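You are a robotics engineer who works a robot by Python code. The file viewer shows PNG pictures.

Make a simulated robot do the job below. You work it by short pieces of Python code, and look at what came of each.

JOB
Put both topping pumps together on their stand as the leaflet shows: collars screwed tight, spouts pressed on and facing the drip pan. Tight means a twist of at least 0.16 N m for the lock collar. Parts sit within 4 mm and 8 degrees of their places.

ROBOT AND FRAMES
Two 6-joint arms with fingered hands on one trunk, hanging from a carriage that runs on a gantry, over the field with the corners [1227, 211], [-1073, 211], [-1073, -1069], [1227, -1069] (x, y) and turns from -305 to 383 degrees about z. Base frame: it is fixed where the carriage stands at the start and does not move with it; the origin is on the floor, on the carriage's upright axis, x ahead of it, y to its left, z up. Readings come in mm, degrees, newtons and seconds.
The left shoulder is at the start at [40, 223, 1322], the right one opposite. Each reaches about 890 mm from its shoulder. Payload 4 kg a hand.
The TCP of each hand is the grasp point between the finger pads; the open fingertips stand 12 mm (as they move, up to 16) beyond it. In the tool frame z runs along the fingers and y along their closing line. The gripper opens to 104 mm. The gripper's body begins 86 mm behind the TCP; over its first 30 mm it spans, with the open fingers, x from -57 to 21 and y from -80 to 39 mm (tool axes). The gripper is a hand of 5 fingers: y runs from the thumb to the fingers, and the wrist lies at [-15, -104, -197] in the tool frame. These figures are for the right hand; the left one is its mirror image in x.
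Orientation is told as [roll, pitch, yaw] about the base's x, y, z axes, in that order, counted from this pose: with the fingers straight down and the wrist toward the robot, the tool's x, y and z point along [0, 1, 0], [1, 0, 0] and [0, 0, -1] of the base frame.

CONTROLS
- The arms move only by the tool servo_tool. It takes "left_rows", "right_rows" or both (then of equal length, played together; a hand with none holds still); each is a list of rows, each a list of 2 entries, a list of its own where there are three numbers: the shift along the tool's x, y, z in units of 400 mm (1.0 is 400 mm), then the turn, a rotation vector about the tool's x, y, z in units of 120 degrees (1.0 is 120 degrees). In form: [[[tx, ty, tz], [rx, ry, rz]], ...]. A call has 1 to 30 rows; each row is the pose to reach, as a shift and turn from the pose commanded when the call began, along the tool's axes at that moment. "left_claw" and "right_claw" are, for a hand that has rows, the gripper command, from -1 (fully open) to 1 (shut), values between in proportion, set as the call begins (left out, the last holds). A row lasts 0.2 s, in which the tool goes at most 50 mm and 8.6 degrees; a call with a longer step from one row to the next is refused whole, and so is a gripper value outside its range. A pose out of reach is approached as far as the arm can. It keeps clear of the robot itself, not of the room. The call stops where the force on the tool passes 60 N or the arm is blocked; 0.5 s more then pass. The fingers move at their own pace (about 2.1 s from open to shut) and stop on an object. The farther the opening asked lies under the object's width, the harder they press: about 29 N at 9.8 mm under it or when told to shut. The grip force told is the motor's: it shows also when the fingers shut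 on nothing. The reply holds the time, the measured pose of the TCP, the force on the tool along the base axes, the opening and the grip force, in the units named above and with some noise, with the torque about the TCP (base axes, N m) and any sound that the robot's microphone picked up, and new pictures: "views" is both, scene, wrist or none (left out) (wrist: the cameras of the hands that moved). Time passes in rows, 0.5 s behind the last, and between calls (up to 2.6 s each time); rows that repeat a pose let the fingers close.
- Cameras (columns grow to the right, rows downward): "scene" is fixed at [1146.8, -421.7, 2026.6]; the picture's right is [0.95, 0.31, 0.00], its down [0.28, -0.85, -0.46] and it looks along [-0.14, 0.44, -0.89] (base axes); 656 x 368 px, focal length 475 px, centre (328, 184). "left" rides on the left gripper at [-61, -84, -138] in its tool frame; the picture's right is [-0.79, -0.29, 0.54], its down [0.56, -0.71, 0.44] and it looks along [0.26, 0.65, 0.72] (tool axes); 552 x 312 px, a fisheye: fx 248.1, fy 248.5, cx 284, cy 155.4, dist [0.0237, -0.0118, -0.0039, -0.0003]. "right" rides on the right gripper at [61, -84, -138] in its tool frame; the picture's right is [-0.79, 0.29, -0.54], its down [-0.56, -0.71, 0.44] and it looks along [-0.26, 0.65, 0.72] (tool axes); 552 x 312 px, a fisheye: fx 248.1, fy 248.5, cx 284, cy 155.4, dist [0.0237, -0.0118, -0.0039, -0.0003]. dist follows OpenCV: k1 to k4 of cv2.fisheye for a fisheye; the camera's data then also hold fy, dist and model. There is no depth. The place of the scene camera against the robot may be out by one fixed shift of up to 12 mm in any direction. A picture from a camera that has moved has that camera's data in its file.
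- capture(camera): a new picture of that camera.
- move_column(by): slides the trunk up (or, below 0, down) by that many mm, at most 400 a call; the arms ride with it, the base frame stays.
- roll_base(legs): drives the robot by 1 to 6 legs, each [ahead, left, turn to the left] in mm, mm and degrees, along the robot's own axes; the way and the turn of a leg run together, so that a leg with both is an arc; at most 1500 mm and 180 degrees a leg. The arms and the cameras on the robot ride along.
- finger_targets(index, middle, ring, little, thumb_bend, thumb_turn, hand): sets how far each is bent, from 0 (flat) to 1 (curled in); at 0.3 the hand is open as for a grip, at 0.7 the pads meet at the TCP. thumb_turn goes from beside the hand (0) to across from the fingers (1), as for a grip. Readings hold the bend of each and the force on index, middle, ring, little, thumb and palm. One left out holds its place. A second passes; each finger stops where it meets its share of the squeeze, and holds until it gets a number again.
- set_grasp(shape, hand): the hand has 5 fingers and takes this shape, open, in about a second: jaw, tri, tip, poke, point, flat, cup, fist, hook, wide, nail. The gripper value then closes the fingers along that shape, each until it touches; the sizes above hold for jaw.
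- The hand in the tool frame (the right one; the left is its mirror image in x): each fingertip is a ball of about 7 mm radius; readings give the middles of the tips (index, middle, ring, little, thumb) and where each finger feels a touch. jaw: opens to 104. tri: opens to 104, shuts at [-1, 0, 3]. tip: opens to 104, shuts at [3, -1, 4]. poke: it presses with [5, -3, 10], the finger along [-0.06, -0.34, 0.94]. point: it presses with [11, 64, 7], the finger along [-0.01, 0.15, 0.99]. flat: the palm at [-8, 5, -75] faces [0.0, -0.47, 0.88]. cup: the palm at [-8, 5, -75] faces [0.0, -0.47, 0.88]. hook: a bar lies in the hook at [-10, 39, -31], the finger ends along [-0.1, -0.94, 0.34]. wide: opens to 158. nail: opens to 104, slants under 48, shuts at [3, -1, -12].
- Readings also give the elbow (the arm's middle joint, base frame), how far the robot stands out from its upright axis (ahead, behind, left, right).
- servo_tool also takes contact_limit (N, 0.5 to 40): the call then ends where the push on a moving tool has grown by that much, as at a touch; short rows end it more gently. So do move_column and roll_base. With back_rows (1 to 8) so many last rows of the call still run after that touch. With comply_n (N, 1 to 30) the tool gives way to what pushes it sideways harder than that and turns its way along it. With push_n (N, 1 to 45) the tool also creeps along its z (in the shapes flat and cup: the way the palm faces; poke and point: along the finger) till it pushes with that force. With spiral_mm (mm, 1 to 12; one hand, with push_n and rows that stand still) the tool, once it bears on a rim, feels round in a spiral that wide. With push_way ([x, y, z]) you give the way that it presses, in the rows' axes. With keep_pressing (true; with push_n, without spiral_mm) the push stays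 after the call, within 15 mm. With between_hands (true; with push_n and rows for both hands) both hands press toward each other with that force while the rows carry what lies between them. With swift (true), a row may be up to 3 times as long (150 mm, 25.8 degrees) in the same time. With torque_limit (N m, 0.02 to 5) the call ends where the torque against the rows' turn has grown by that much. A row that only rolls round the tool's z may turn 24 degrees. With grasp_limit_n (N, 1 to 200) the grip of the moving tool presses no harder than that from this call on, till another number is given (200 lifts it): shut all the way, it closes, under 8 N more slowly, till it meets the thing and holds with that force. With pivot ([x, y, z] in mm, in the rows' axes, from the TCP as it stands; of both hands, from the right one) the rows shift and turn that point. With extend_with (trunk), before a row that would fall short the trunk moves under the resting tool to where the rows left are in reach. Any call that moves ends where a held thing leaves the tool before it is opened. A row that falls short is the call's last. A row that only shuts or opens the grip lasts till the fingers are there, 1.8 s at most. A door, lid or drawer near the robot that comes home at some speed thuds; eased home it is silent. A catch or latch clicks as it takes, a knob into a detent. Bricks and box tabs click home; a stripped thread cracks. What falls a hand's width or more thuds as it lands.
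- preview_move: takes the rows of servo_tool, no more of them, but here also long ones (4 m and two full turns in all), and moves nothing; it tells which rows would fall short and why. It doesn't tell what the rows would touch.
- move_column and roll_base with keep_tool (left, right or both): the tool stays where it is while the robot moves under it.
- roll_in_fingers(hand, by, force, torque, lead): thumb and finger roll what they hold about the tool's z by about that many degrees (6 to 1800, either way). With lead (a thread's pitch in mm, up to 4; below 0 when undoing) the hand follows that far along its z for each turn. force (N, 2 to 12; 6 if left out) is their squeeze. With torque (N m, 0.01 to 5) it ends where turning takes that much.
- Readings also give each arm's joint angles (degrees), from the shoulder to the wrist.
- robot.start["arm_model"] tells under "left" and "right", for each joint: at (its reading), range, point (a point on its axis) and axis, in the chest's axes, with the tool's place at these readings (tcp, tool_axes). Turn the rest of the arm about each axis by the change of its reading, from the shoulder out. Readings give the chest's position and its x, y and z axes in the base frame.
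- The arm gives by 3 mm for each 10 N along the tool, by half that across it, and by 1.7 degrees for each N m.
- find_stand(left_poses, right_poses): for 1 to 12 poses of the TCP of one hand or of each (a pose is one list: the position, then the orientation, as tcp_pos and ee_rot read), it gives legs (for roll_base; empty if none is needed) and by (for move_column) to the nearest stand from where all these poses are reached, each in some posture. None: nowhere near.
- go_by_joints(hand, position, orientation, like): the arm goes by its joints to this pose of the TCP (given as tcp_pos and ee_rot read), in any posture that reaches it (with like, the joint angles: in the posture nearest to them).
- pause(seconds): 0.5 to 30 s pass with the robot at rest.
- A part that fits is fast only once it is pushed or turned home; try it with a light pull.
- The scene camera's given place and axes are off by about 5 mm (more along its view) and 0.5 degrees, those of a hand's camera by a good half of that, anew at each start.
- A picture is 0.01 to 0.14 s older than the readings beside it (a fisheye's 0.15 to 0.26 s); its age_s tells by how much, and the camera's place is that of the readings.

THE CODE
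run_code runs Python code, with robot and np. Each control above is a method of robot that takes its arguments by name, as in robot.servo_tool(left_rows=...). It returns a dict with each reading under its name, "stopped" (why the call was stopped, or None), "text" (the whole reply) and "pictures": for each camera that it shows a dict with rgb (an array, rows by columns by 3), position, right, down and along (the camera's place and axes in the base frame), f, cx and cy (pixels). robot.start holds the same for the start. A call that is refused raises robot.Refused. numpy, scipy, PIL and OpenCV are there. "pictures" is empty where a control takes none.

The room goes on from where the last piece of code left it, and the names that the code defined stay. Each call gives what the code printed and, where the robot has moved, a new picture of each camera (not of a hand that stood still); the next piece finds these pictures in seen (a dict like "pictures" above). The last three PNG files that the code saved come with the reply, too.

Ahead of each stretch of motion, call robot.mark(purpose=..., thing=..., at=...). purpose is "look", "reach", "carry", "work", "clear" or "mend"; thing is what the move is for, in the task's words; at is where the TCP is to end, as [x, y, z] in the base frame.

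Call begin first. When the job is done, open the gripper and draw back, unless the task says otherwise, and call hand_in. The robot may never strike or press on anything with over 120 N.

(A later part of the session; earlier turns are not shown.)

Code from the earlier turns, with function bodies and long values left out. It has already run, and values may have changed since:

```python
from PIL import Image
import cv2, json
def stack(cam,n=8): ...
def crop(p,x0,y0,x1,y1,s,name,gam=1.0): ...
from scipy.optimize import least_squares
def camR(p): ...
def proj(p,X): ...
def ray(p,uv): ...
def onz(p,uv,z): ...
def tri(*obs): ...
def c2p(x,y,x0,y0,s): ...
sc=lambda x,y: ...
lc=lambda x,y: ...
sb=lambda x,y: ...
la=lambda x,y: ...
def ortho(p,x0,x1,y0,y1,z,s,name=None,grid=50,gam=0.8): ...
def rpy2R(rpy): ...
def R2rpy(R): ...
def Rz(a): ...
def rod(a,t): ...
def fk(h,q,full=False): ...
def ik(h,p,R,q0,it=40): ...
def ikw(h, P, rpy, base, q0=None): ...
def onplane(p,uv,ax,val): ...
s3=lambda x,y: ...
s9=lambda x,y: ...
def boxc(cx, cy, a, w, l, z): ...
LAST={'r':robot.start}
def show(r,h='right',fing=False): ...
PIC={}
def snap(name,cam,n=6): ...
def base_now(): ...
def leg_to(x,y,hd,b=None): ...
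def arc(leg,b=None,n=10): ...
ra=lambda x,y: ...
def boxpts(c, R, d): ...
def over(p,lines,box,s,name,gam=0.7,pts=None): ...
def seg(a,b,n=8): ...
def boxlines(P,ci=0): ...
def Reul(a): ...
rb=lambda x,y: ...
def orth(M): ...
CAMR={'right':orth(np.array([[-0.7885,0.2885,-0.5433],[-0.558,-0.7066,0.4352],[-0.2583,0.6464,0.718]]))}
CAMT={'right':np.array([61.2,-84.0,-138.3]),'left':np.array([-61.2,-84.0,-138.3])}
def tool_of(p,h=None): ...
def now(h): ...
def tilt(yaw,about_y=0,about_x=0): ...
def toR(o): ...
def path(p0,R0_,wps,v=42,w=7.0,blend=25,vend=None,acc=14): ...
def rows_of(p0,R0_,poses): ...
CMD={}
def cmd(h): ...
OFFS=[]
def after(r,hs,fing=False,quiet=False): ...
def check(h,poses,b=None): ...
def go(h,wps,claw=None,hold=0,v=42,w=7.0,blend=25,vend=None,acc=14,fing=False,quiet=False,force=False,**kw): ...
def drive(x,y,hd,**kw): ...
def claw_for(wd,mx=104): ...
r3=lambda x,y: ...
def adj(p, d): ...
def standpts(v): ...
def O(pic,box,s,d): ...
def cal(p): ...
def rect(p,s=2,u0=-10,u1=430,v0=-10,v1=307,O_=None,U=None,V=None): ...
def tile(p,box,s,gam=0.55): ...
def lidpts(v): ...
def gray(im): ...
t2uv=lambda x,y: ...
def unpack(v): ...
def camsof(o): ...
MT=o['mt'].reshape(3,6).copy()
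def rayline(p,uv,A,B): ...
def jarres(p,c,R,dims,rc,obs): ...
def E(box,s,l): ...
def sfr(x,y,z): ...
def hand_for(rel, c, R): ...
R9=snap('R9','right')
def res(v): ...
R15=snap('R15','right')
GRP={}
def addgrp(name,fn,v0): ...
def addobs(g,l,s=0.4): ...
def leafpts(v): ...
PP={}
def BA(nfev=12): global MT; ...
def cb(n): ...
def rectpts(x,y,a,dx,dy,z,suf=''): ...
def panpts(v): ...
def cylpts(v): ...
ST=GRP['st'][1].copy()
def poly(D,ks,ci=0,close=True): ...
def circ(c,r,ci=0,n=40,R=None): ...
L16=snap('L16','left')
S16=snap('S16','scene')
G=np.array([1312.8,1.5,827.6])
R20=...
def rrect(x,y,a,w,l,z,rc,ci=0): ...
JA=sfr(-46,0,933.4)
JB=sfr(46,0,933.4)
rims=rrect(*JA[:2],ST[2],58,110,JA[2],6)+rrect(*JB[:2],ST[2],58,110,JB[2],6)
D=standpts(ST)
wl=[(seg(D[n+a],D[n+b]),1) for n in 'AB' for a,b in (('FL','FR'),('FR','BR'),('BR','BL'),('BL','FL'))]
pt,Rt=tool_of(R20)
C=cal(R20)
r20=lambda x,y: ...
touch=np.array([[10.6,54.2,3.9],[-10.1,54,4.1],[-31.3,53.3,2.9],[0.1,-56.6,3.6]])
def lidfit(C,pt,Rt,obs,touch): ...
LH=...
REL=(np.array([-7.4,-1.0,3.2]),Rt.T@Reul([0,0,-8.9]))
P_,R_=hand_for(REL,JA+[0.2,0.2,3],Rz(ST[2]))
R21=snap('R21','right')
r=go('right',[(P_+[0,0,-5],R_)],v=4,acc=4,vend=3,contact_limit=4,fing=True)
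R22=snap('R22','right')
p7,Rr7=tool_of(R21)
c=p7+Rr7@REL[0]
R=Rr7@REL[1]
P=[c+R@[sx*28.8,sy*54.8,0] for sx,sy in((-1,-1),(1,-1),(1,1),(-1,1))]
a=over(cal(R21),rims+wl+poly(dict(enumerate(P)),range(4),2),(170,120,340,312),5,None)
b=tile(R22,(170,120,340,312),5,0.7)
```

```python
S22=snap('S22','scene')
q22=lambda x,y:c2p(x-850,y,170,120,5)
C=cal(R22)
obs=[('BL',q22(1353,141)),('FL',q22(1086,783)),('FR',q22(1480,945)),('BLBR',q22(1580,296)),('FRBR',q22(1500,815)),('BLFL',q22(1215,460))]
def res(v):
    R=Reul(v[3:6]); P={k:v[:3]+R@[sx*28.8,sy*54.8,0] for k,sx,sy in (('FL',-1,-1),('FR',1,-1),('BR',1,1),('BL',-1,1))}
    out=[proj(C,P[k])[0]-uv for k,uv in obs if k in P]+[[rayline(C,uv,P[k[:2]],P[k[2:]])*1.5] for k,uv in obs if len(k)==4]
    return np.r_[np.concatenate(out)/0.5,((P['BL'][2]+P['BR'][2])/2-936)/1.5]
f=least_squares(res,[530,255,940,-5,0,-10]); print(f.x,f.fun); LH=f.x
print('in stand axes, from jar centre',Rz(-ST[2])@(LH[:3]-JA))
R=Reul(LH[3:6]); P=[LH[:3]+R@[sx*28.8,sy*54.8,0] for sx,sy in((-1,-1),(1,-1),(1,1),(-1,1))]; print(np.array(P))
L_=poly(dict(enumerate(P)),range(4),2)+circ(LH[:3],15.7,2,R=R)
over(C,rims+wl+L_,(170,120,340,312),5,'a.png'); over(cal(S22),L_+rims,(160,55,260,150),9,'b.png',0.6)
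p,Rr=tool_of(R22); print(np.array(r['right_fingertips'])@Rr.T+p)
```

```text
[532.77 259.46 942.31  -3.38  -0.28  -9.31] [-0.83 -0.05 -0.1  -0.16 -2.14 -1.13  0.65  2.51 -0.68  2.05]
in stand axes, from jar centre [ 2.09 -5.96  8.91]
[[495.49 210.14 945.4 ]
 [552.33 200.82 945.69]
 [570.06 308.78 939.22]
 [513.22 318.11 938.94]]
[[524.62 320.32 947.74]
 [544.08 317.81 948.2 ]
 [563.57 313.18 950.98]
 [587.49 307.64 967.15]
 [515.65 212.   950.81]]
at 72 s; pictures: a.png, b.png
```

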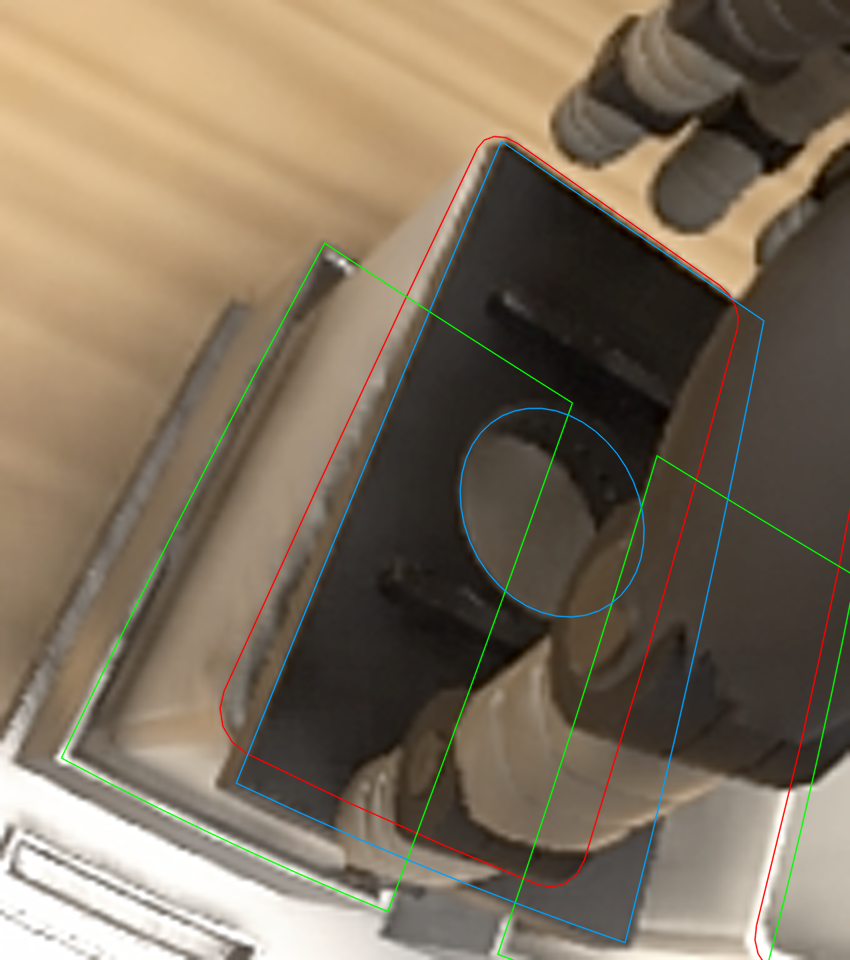

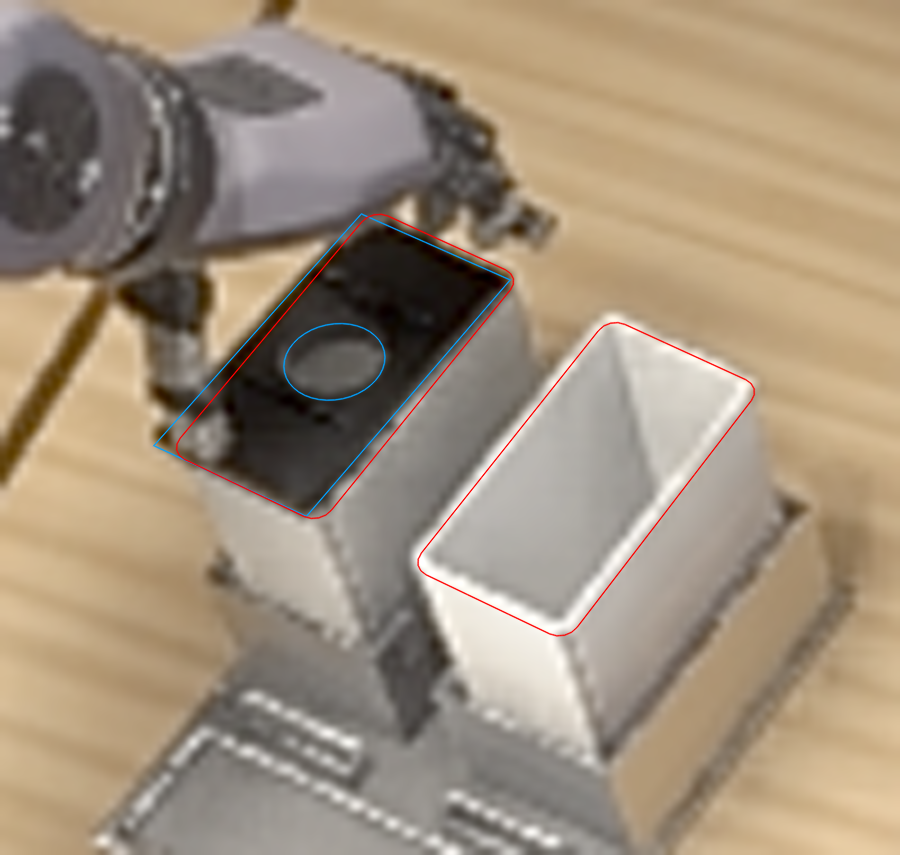

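```python
p,Rr=cmd('right'); p=np.array([524.6,268.5,953.0]); CMD['right']=(p,Rr)
robot.mark(purpose='mend',thing='lid',at=(p+Rz(ST[2])@[-1.5,9,1]).tolist())
r=go('right',[(p+[0,0,0.8],None),(p+Rz(ST[2])@[-1.5,9,0.8],None)],v=2,acc=2,vend=2,blend=0.5,contact_limit=5,fing=True)
R23=snap('R23','right')
over(cal(R23),rims+wl,(170,120,340,312),5,'a.png');
```

```text
t=73.1 stop=None base=[192.8, -305.8, 90.5] chest z=1323
 right p=[523.9, 278.4, 954.3] rot=[0.0, 0.2, 79.9] F=[0.6, 0.2, 0.0] T=[-0.01, 0.02, 0.0] w=90.1 g=0.0 q=[21.6, 7.9, 0.0, 98.3, 1.3, -83.6, 10.4]
  tips=[[10.1, 51.3, 4.4], [-9.5, 52.3, 3.9], [-29.5, 51.2, 1.1], [-54.0, 49.9, -15.1], [-0.6, -52.5, 2.5]] ff=[0.1, 0.0, 0.1, 0.0, 0.0, 0.0] bend=[0.35, 0.35, 0.35, 0.35, 0.36, 0.99]
  >> right joints allow a turn about the tool's z of: [110.0, -110.0]
  now right [523.22 277.56 953.01] [ 0.05  0.03 79.93] cmd [524.66 277.62 953.8 ]
at 73 s; pictures: scene, right, a.png
```

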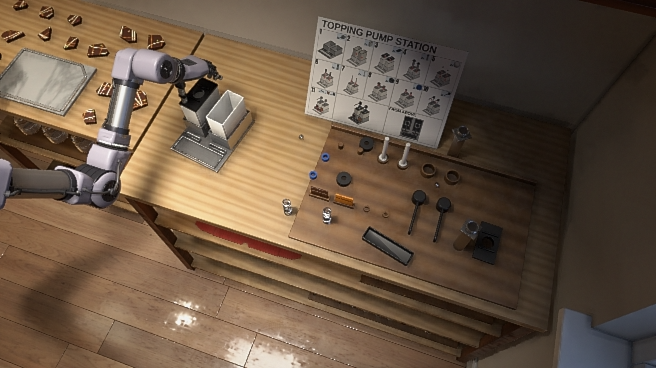

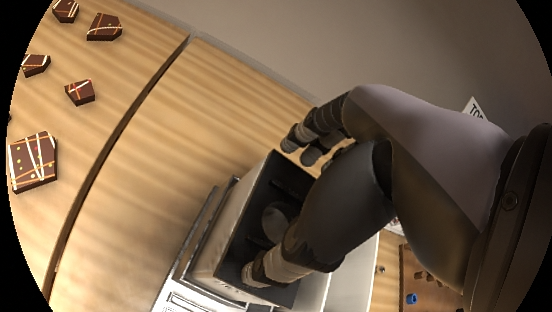

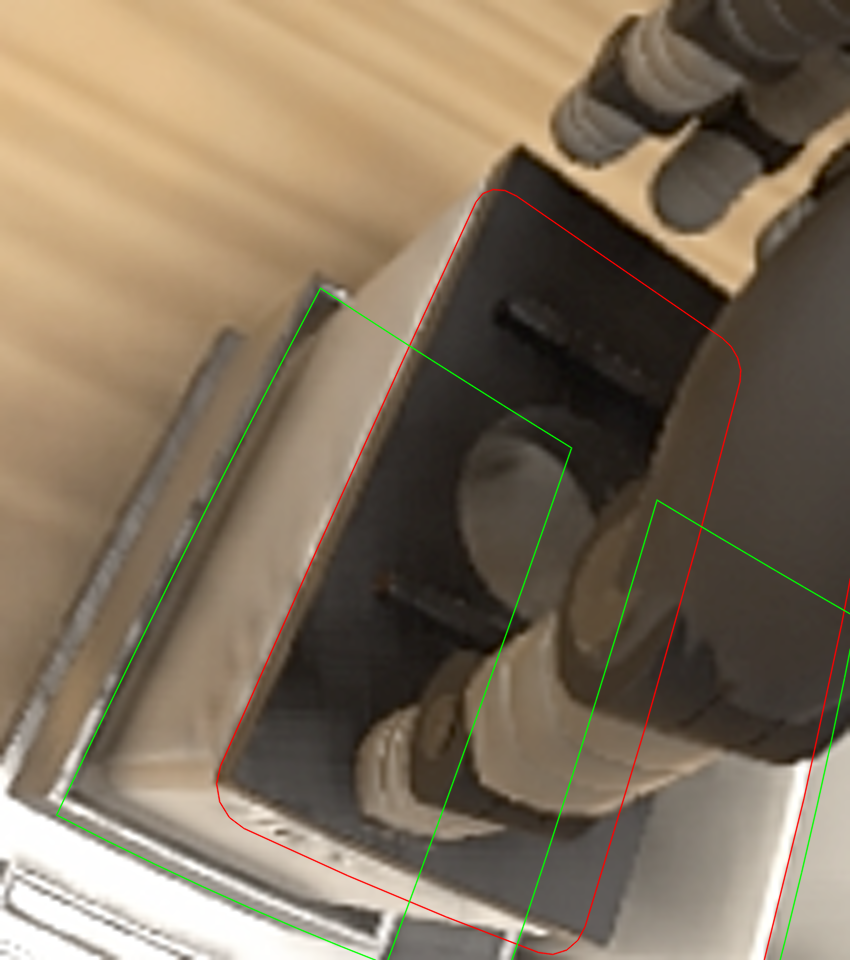

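```python
S23=snap('S23','scene')
Image.fromarray(np.hstack([tile(S16,(165,70,260,180),6,0.8),tile(S22,(165,70,260,180),6,0.8),tile(S23,(165,70,260,180),6,0.8)])).save('a.png')
def shift(a,b,box):
    x0,y0,x1,y1=box; A=a['rgb'][y0:y1,x0:x1].astype(np.float32).mean(2); B=b['rgb'][y0:y1,x0:x1].astype(np.float32).mean(2)
    A=cv2.GaussianBlur(A,(0,0),0.8); B=cv2.GaussianBlur(B,(0,0),0.8)
    W=np.eye(2,3,dtype=np.float32); cc,W=cv2.findTransformECC(A,B,W,cv2.MOTION_TRANSLATION,(3,100,1e-5),None,1); return W[:,2],round(cc,3)
for bx in [(168,140,200,165),(200,150,232,176),(228,112,260,150),(370,130,415,170)]:
    print(bx,shift(S16,S22,bx),shift(S16,S23,bx))
crop(R23,150,140,345,312,7,'b.png',0.7)
```

```text
(168, 140, 200, 165) (array([-0.5 , -0.66], dtype=float32), 0.519) (array([-0.15, -0.61], dtype=float32), 0.567)
(200, 150, 232, 176) (array([-0.  , -0.04], dtype=float32), 0.986) (array([ 0.  , -0.05], dtype=float32), 0.99)
(228, 112, 260, 150) (array([0.04, 0.06], dtype=float32), 0.995) (array([0.04, 0.05], dtype=float32), 0.995)
(370, 130, 415, 170) (array([0.  , 0.02], dtype=float32), 0.999) (array([0.03, 0.01], dtype=float32), 0.999)
at 73 s; pictures: a.png, b.png
```

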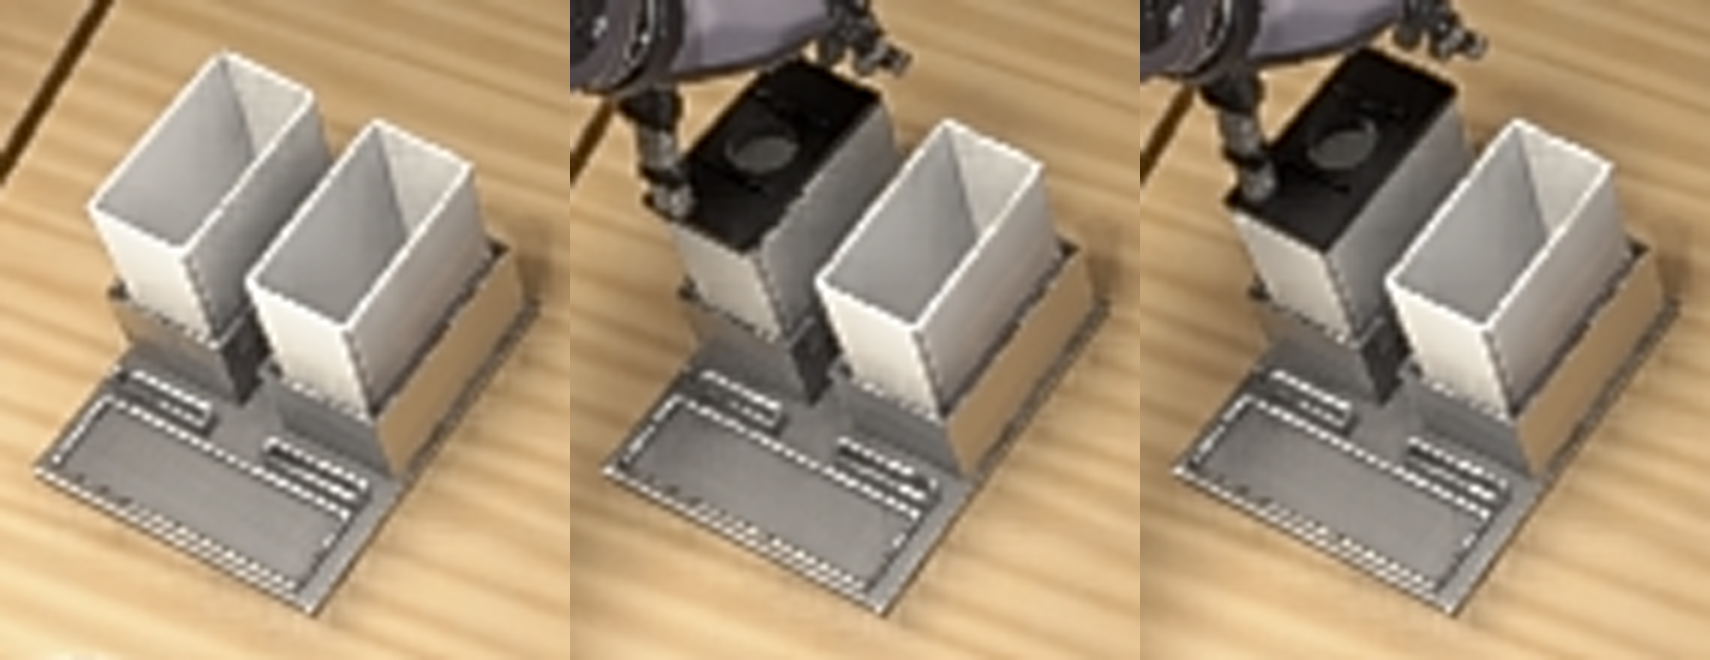

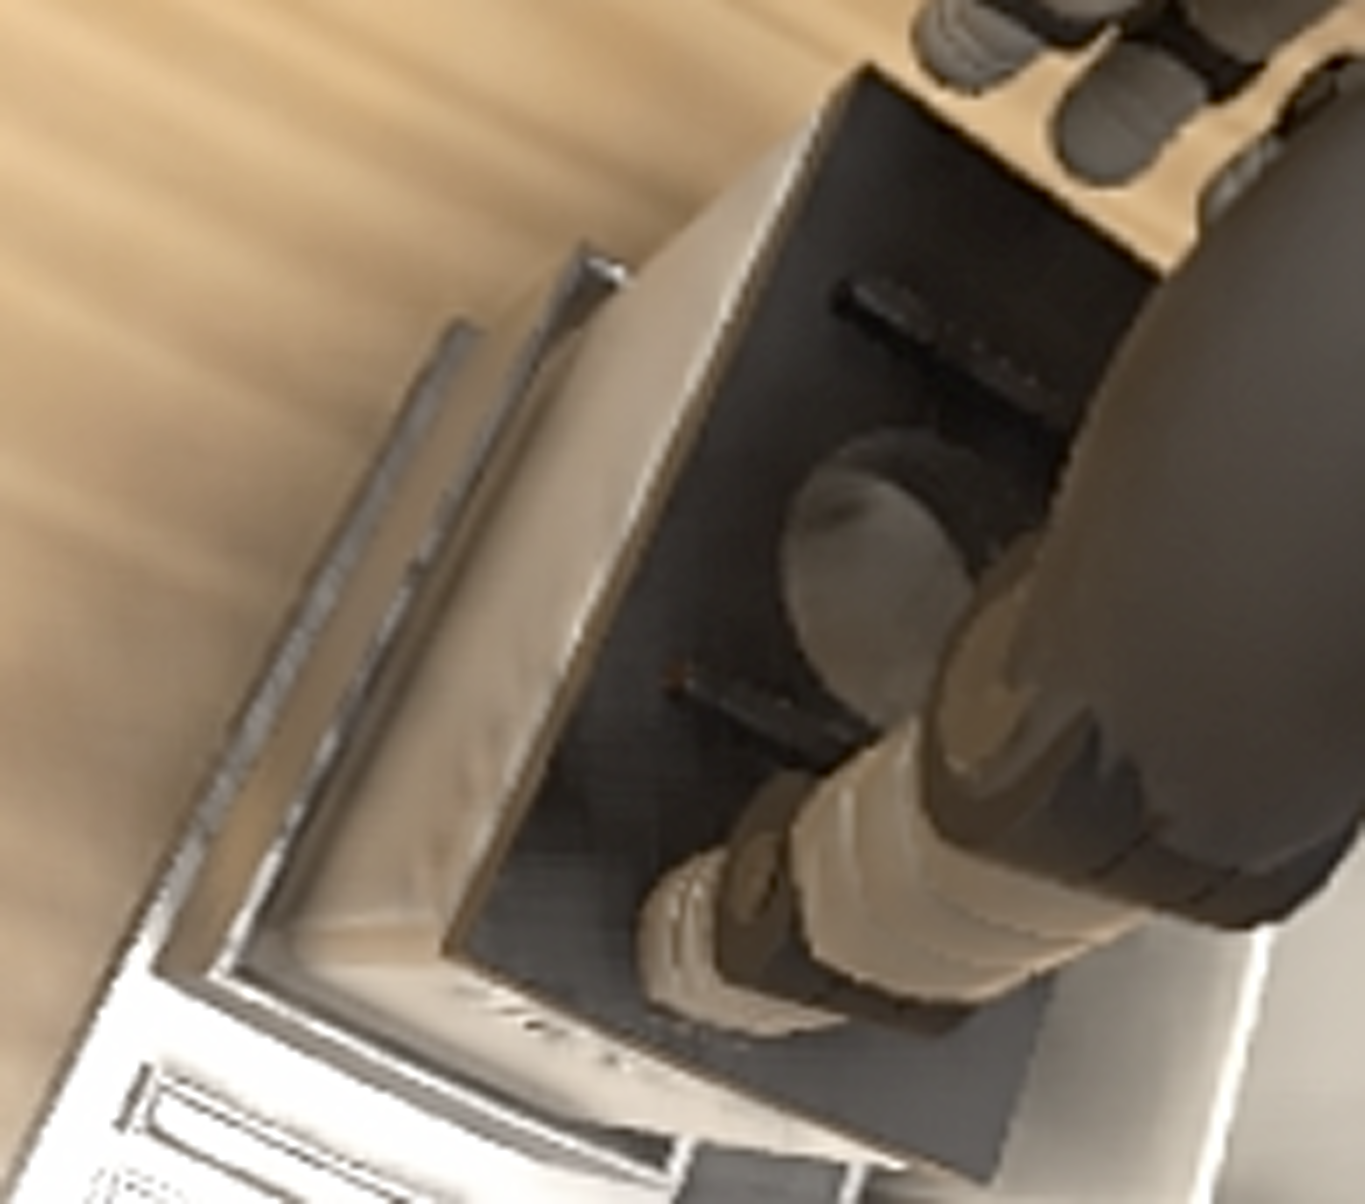

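```python
p,Rr=cmd('right')
robot.mark(purpose='reach',thing='lid',at=[1410,135.5,826])
r=go('right',[(p+[0,0,25],None),([600,232,1000],tilt(87.5))],claw=claw_for(114,158),blend=15,fing=True)
R24=snap('R24','right'); S24=snap('S24','scene')
r=drive(1003,-403,90.3)
R25=snap('R25','right'); print(tool_of(R25)[0],R2rpy(tool_of(R25)[1]))
D=lidpts(GRP['lid'][1]); lida=poly(D,['aFL','aFR','aBR','aBL'])+circ(D['aH'],15.7)
over(cal(R25),lida+poly(cylpts(GRP['c2'][1]),['FL','FR','BR','BL'],1),(40,100,340,312),4,'a.png',0.55);
over(cal(R24),rims+wl,(100,120,340,312),5,'b.png');
```

```text
t=74.7 stop=None base=[192.8, -305.8, 90.5] chest z=1323
 right p=[598.9, 230.0, 999.4] rot=[0.0, 0.0, 87.4] F=[-0.1, -0.4, 0.0] T=[0.02, 0.01, -0.01] w=114.4 g=0.1 q=[15.3, 30.6, 0.0, 110.2, 26.5, -86.3, 12.8]
  tips=[[10.8, 63.3, 0.0], [-9.9, 63.9, 0.8], [-31.5, 63.6, -2.3], [-55.5, 59.0, -21.9], [0.3, -64.2, -0.8]] ff=[0.0, 0.0, 0.0, 0.0, 0.0, 0.0] bend=[0.28, 0.28, 0.27, 0.23, 0.2, 0.97]
  >> right joints allow a turn about the tool's z of: [90.0, -90.0]
  now right [ 600.02  230.41 1000.02] [ 0.09 -0.01 87.33] cmd [ 600.  232. 1000.]
t=79.0 stop=None base=[992.7, -400.1, 90.3] chest z=1322
 right p=[1400.2, 130.8, 999.6] rot=[0.1, 0.1, 86.9] F=[-0.6, 0.1, 0.4] T=[0.02, -0.03, -0.01] w=114.4 g=0.1 q=[15.4, 30.5, 0.0, 110.1, 26.5, -86.3, 12.7]
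[1398.22  130.87  998.77] [ 0.14 -0.01 87.04]
at 79 s; pictures: scene, right, left, a.png, b.png
```

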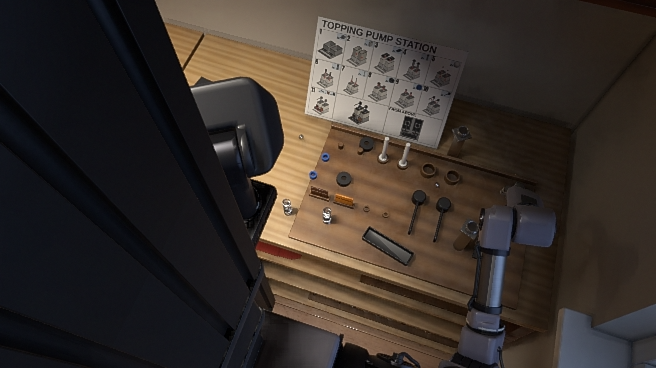

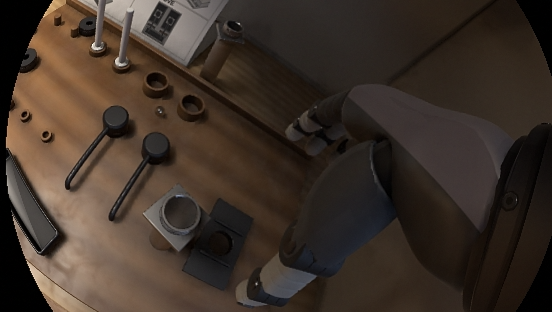

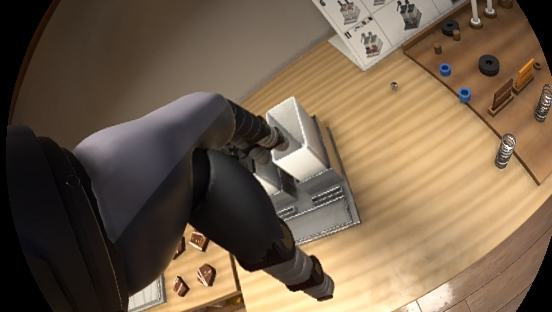

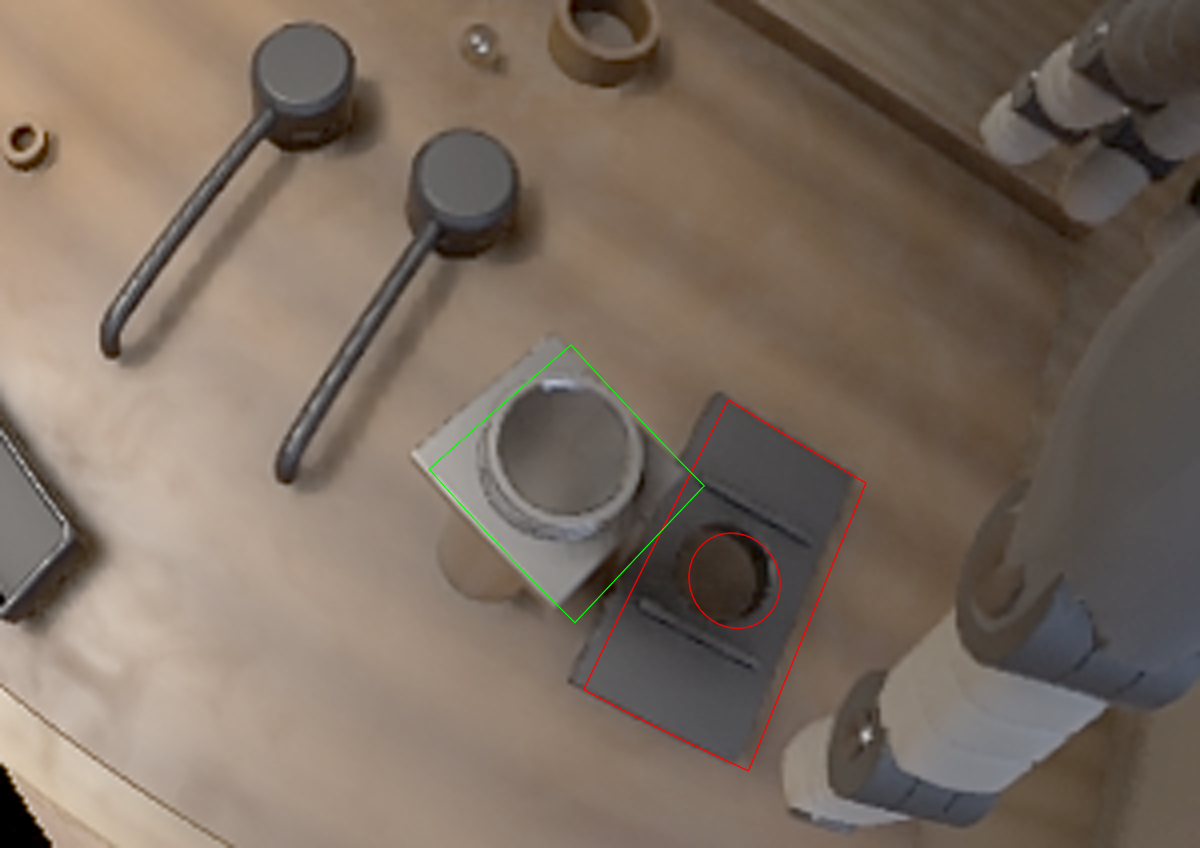

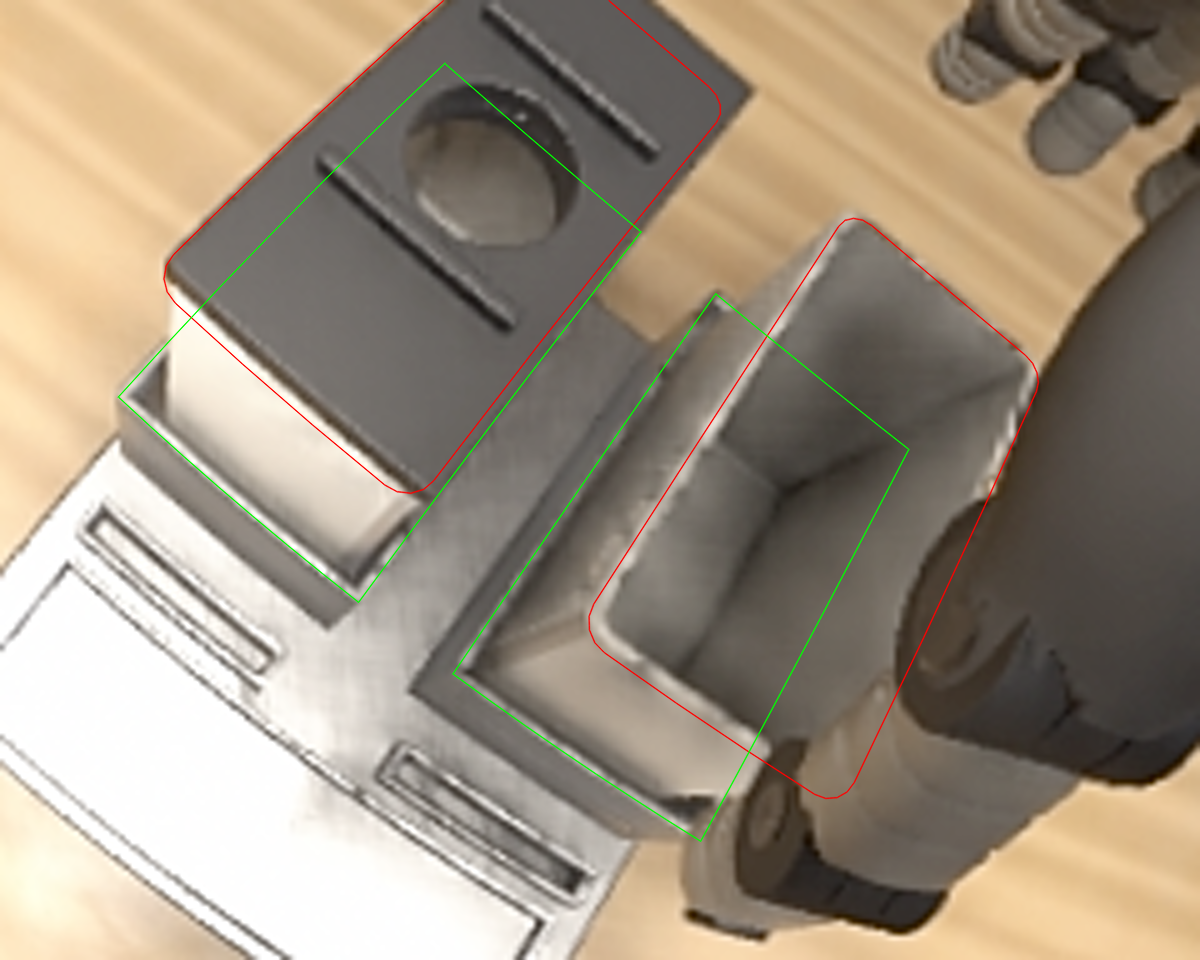

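```python
from scipy.ndimage import map_coordinates
from scipy.optimize import minimize
import itertools
def grads(p,sig=0.6):
    key='_g%g'%sig
    src=p.setdefault('_c',{})
    if key not in src:
        im=(p['rgb'].astype(np.float32)/255)**0.6; im=cv2.GaussianBlur(im,(0,0),sig)
        src[key]=(cv2.Scharr(im,cv2.CV_32F,1,0)/32,cv2.Scharr(im,cv2.CV_32F,0,1)/32)
    return src[key]
def escore(p,curves,sig=0.6,cap=0.06):
    gx,gy=grads(p,sig); tot=[]
    for c in curves:
        c=c[0] if isinstance(c,tuple) else c
        uv=proj(p,c); t=np.gradient(uv,axis=0); t/=np.linalg.norm(t,axis=1)[:,None]+1e-9
        u=uv.astype(np.float32); X=cv2.remap(gx,u[None,:,0],u[None,:,1],cv2.INTER_CUBIC)[0]; Y=cv2.remap(gy,u[None,:,0],u[None,:,1],cv2.INTER_CUBIC)[0]
        g=np.sqrt(((X*(-t[:,1:2])+Y*t[:,0:1])**2).mean(1)); tot.append(g/(g+cap))
    return np.concatenate(tot).mean()
def efit(p,fn,x0,rng,prior=None,n=7,pw=0.004):
    x0=np.array(x0,float); rng=np.array(rng,float); ps=p if isinstance(p,list) else [p]
    pr=(lambda x:0) if prior is None else (lambda x:pw*np.sum(((x-x0)/np.array(prior))**2))
    sc=lambda x,s:-np.mean([escore(q,fn(x),s) for q in ps])+pr(x)
    k=[i for i in range(len(x0)) if rng[i]>0][:3]; best=None
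    for d in itertools.product(*[np.linspace(-rng[i],rng[i],n) for i in k]):
        x=x0.copy(); x[k]+=d; s=sc(x,1.0)
        if best is None or s<best[0]: best=(s,x)
    x=best[1]
    for sg in (1.0,0.6):
        x=minimize(sc,x,args=(sg,),method='Nelder-Mead',options=dict(initial_simplex=np.vstack([x,x+0.6*np.eye(len(x))]),xatol=0.02,fatol=1e-5)).x
    return x,-sc(x,0.6)
def dense(ls,n=20):
    out=[]
    for c,ci in ls:
        s=np.r_[0,np.cumsum(np.linalg.norm(np.diff(c,axis=0),axis=1))]; t=np.linspace(0,s[-1],max(int(s[-1]/2),6))
        out.append((np.stack([np.interp(t,s,c[:,j]) for j in range(3)],1),ci))
    return out
def moved(p,d):
    q=dict(p); q['position']=p['position']+np.array(d); return q
def locate(p,curves,rng=(4,4,0),prior=(4,4,1.0),zref=None):
    # returns the picture with its place corrected so the known curves fit
    C=cal(p); cs=dense(curves)
    if zref is not None: C=moved(C,[0,0,zref-tool_of(p)[0][2]])
    x,s=efit(C,lambda x:[c-x for c,_ in cs],[0,0,0],rng,prior,n=9)
    q=moved(C,x); q['tcp']=tool_of(p)[0]+(q['position']-cal(p)['position']); print('located by',x,'score %.2f'%s,'tcp',q['tcp']); return q
C=locate(R25,lida+poly(cylpts(GRP['c2'][1]),['FL','FR','BR','BL'],1),zref=999.6)
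over(C,lida+poly(cylpts(GRP['c2'][1]),['FL','FR','BR','BL'],1),(130,170,280,300),7,'a.png',0.55);
```

```text
located by [ 4.45 -0.44 -0.46] score 0.32 tcp [1402.67  130.43  999.14]
at 79 s; pictures: a.png
```

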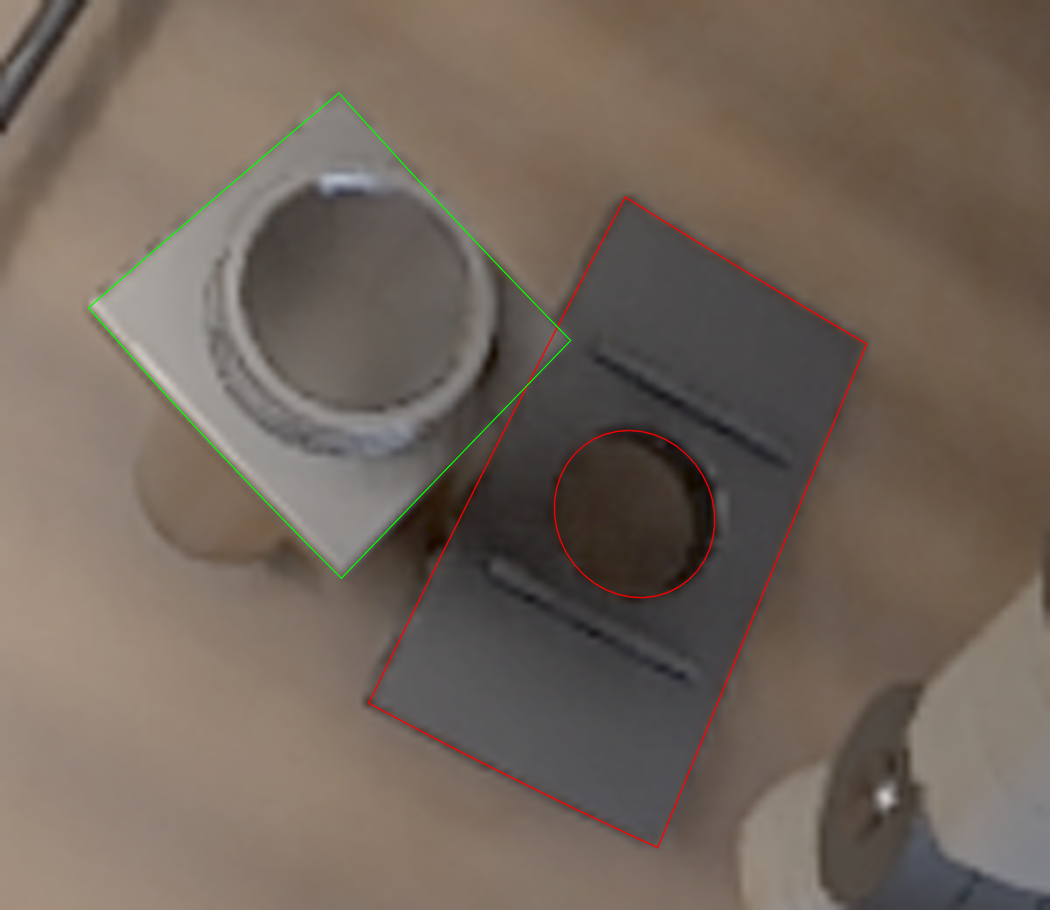

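```python
def fuse(p):
    if p['cam']=='scene' or p.get('fused'): return
    h=p['cam']; r_=p['rd']; a,R=tool_of(p); b=np.array(r_[h+'_tcp_pos']); Rb=rpy2R(r_[h+'_ee_rot'])
    if np.linalg.norm(a-b)<5:
        a=(a+b)/2; R=orth(R+Rb); p['position']=a+R@CAMT[h]; p['right'],p['down'],p['along']=CAMR[h]@R.T
    p['fused']=True
for p in PIC.values(): fuse(p)
def snap(name,cam,n=6):
    p=stack(cam,n); p['cam']=cam; p['rd']=LAST['r']; fuse(p); PIC[name]=p; return p
d=np.array([x[1] for x in OFFS if x[0]=='right']); print('reading minus sample',d.mean(0),d.std(0),np.array([x[2] for x in OFFS]).mean(0))
addobs('st',O('R7',(120,130),7,dict(AFL=(527,225),AFR=(268,632),ABR=(915,1052),AFRb=(146,637),AFLb=(388,280),BFL=(162,806),BFLb=(63,775),BBL=(852,1198))))
addobs('st',O('R14',(100,90),5,dict(FL=(386,16),AFL=(683,129),AFR=(543,317),BFR=(294,676),BFL=(482,397),BBR=(782,990),AFRb=(456,388),BFRb=(242,690))),0.5)
addobs('st',O('R9',(150,155),6,dict(AFL=(297,120),AFR=(85,365),AFRb=(24,392))),0.5)
addobs('st',O('R24',(100,120),5,dict(AFL=(122,394),AFR=(361,598),AFRb=(328,629),BFL=(459,670),BFLb=(409,691),BBL=(718,291),BFR=(703,836),BFRb=(632,840))),0.5)
addobs('st',O('R20',(170,100),5,dict(AFL=(92,868),ABL=(325,414),AFLb=(50,872),BL=(243,460))),0.5)
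addobs('st',O('R23',(150,140),7,dict(AFL=(215,975),ABL=(585,243),AFLb=(153,975),AFR=(676,1188),BL=(458,320))),0.5)
addobs('st',O('R13',(30,125),5,dict(FR=(287,327),BFR=(558,474),BBR=(941,724),BFRb=(525,493),AFR=(748,193),AFL=(867,33),AFRb=(691,244))),0.5)
addobs('lid',O('R16',(80,80),4,dict(bFL=(531,477),bBL=(678,569),bBR=(543,878),bFR=(363,786),bH=(532,671)))+O('R17',(140,60),4,dict(bFL=(505,339),bFR=(277,812),bBL=(705,478))),0.5)
addobs('pan',O('R16',(80,80),4,dict(FL=(821,231),BL=(882,294))),0.5)
addobs('lid',O('R25',(130,170),7,dict(aBL=(625,197),aBR=(867,343),aFR=(657,848),aFL=(368,703),aH=(637,514))))
addobs('c2',O('R25',(130,170),7,dict(FL=(89,305),BL=(338,93),FR=(341,574),BR=(570,340),T=(358,293))))
sd=BA()
for g in ('st','lid','pan','c2'): print(g,GRP[g][1])
print({n:np.round(camR(PIC[n]).T@v[:3],1).tolist() for n,v in PP.items()})
print(MT)
```

```text
reading minus sample [ 0.14 -0.14 -0.13] [0.84 1.03 1.06] [ 0.04 -0.05 -0.01]
mount [-0.6   2.78  1.05  0.01 -0.01 -0.06] [0.61 0.5  0.76 0.07 0.07 0.06] | bad: {('st', 'L0'): np.float64(4.3), ('lid', 'R1'): np.float64(3.7)}
st [577.   258.54  -9.86  91.96  66.97 118.89 866.68 815.97 166.86 138.91  63.06]
lid [  57.49  109.58  827.07 1417.48  135.5    -2.81 1311.49    8.79   -1.97]
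pan [1166.08   41.74  -15.04  137.32   37.38  830.2   815.56]
c2 [1347.56  107.73  -18.64   40.68  936.53  950.93]
{'L0': [0.3, 0.2, 0.3], 'L1': [-0.7, -0.1, 0.2], 'L2': [0.4, 0.1, 0.1], 'R1': [-0.4, -0.1, 0.2], 'R10': [1.1, -0.5, 0.6], 'R12': [-0.6, 1.3, -0.6], 'R2': [-0.2, 1.0, 0.2], 'R3': [-1.3, -0.0, 0.1], 'R4': [0.1, -0.9, -0.4], 'R5': [-0.4, -0.0, 0.5], 'R6': [0.2, 0.3, -0.3], 'R13': [-0.2, -0.3, 0.2], 'R14': [-0.4, -0.1, 0.1], 'R16': [-0.1, -0.3, -0.3], 'R17': [-0.6, -0.1, -0.2], 'R20': [-0.6, -0.0, 0.2], 'R23': [0.5, -1.6, -0.3], 'R24': [-0.3, 0.4, -0.0], 'R25': [2.1, -0.1, 0.2], 'R7': [0.7, 0.7, -0.6], 'R9': [0.3, 0.2, -0.1]}
[[-0.6   2.78  1.05  0.01 -0.01 -0.06]
 [-2.98 -0.3  -3.01  0.15  0.22 -0.12]
 [ 3.52 -3.49 -0.45 -0.22 -0.06 -0.42]]
at 79 s; pictures: none, as the robot has not moved
```

```python
ST=GRP['st'][1].copy()
def setcmd(name,h='right',d=(0,0,0)):
    p,R=tool_of(PIC[name]); CMD[h]=(p+camR(PIC[name]).T@PP.get(name,np.zeros(6))[:3]+d,R); return CMD[h]
setcmd('R25')
G=np.array([1410.5,135.8,825.]); RG=tilt(87.2,0,-0.9)
r=go('right',[(G+[0,0,140],RG),(G+[0,0,14],RG)],v=36)
R26=snap('R26','right')
D=lidpts(GRP['lid'][1]); lida=poly(D,['aFL','aFR','aBR','aBL'])+circ(D['aH'],15.7)
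C=locate(R26,lida[3:]+lida[:1]+lida[2:3],rng=(2,2,0),zref=839)
over(C,lida,(170,100,390,312),5,'a.png',0.5,pts=np.array(r['right_fingertips'])@RG.T+C['tcp']);
```

```text
t=80.9 stop=None base=[993.1, -400.1, 90.2] chest z=1322
 right p=[1411.0, 137.4, 838.1] rot=[0.0, -0.8, 87.1] F=[0.1, 0.2, 0.7] T=[0.0, -0.04, -0.01] w=114.4 g=0.1 q=[9.4, 22.2, 0.0, 89.3, 20.1, -60.9, 3.1]
  >> right joints allow a turn about the tool's z of: [140.0, -90.0]
  now right [1409.15  137.98  838.44] [-0.11 -0.96 87.11] cmd [1410.5  135.8  839. ]
located by [-1.06 -1.94 -0.23] score 0.23 tcp [1409.01  135.75  838.77]
at 81 s; pictures: scene, right, a.png
```

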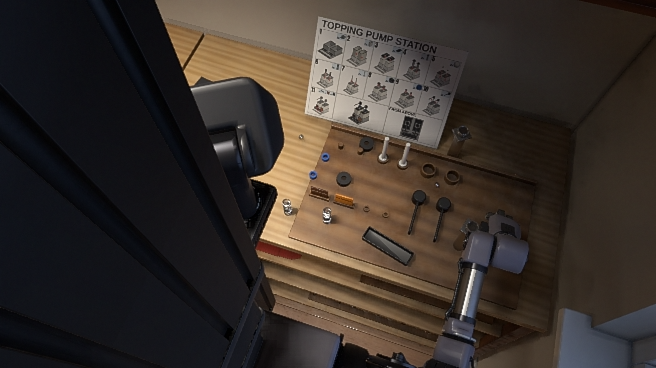

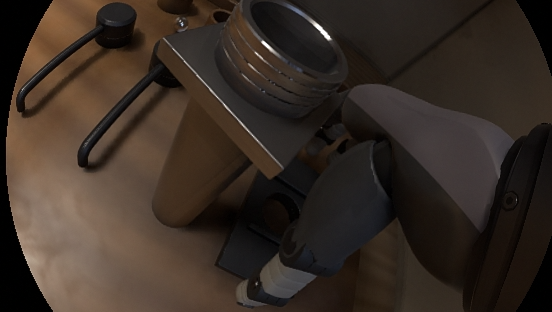

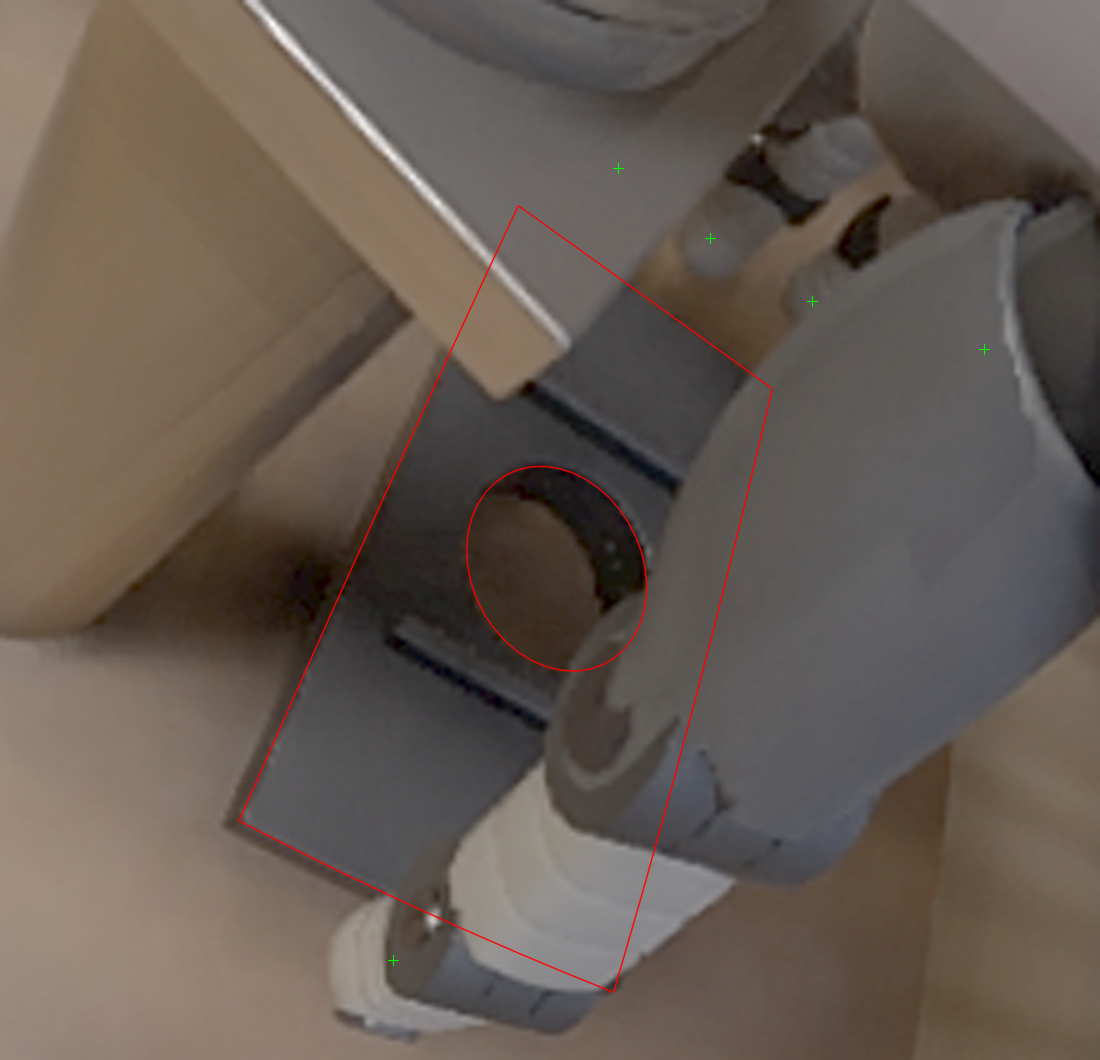

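```python
r=go('right',[(G+[1,0,-3],RG)],v=3,acc=3,vend=2,contact_limit=2.5,fing=True)
```

```text
t=82.6 stop=None base=[993.1, -400.1, 90.2] chest z=1322
 right p=[1411.5, 136.9, 821.7] rot=[0.0, -0.8, 87.1] F=[0.1, 0.0, 0.7] T=[-0.01, -0.01, 0.03] w=114.4 g=0.0 q=[9.4, 21.4, 0.0, 86.5, 19.8, -58.3, 2.1]
  tips=[[10.8, 63.3, 0.0], [-9.9, 63.9, 0.8], [-31.5, 63.6, -2.3], [-55.5, 59.0, -21.9], [0.3, -64.2, -0.8]] ff=[0.1, 0.0, 0.0, 0.0, 0.0, 0.1] bend=[0.28, 0.28, 0.27, 0.23, 0.2, 0.97]
  >> right joints allow a turn about the tool's z of: [140.0, -90.0]
  now right [1409.9   137.37  822.71] [-0.12 -0.93 87.16] cmd [1411.5  135.8  822. ]
at 83 s; pictures: scene, right
```

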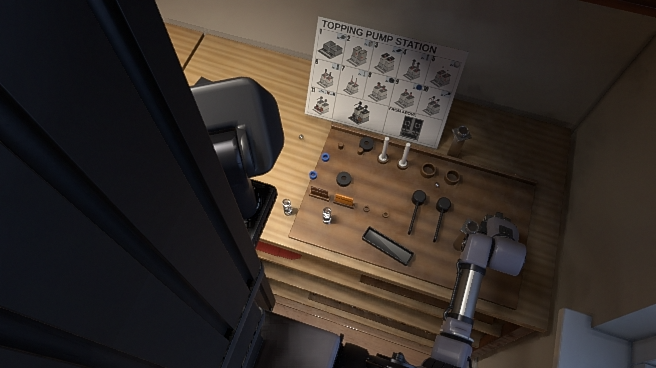

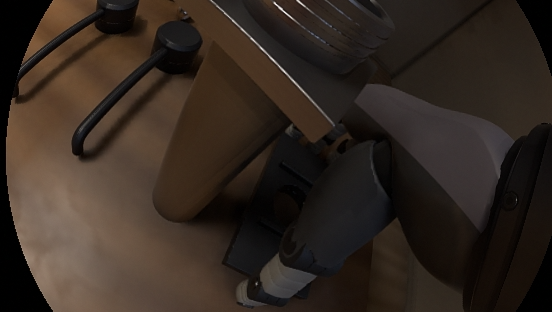

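```python
r=go('right',[(G+[1,0,-2.3],RG)],hold=2,claw=claw_for(96,158),grasp_limit_n=7,fing=True)
R27=snap('R27','right')
C=cal(R27); over(C,lida,(170,100,390,312),5,'a.png',0.5);
```

```text
t=83.9 stop=None base=[993.1, -400.1, 90.2] chest z=1322
 right p=[1410.9, 134.6, 824.6] rot=[-0.2, -0.7, 87.0] F=[-1.0, -1.3, 3.4] T=[-0.19, 0.01, 0.0] w=122.5 g=6.9 q=[9.4, 21.6, 0.0, 87.0, 19.9, -59.0, 2.3]
  tips=[[11.5, 61.7, 1.3], [-9.4, 61.2, 3.3], [-30.8, 61.1, -1.2], [-54.2, 50.1, -16.4], [-0.4, -61.7, 0.3]] ff=[4.9, 2.6, 1.7, 0.0, 10.9, 0.1] bend=[0.29, 0.29, 0.29, 0.35, 0.0, 0.97]
  >> left_mean force: [-0.29, -0.2, -0.16] | right_mean force: [-0.17, -0.57, 2.65] | right_touch: [[11.6, 56.3, -2.9], [-9.1, 55.5, 2.6], [-30.8, 56.8, -1.1], -, [0.7, -54.1, -3.3]] | right joints allow a turn about the tool's z of: [140.0, -90.0]
  now right [1410.97  134.98  825.04] [-0.1  -0.7  87.11] cmd [1411.5  135.8  822.7]
at 84 s; pictures: scene, right, a.png
```

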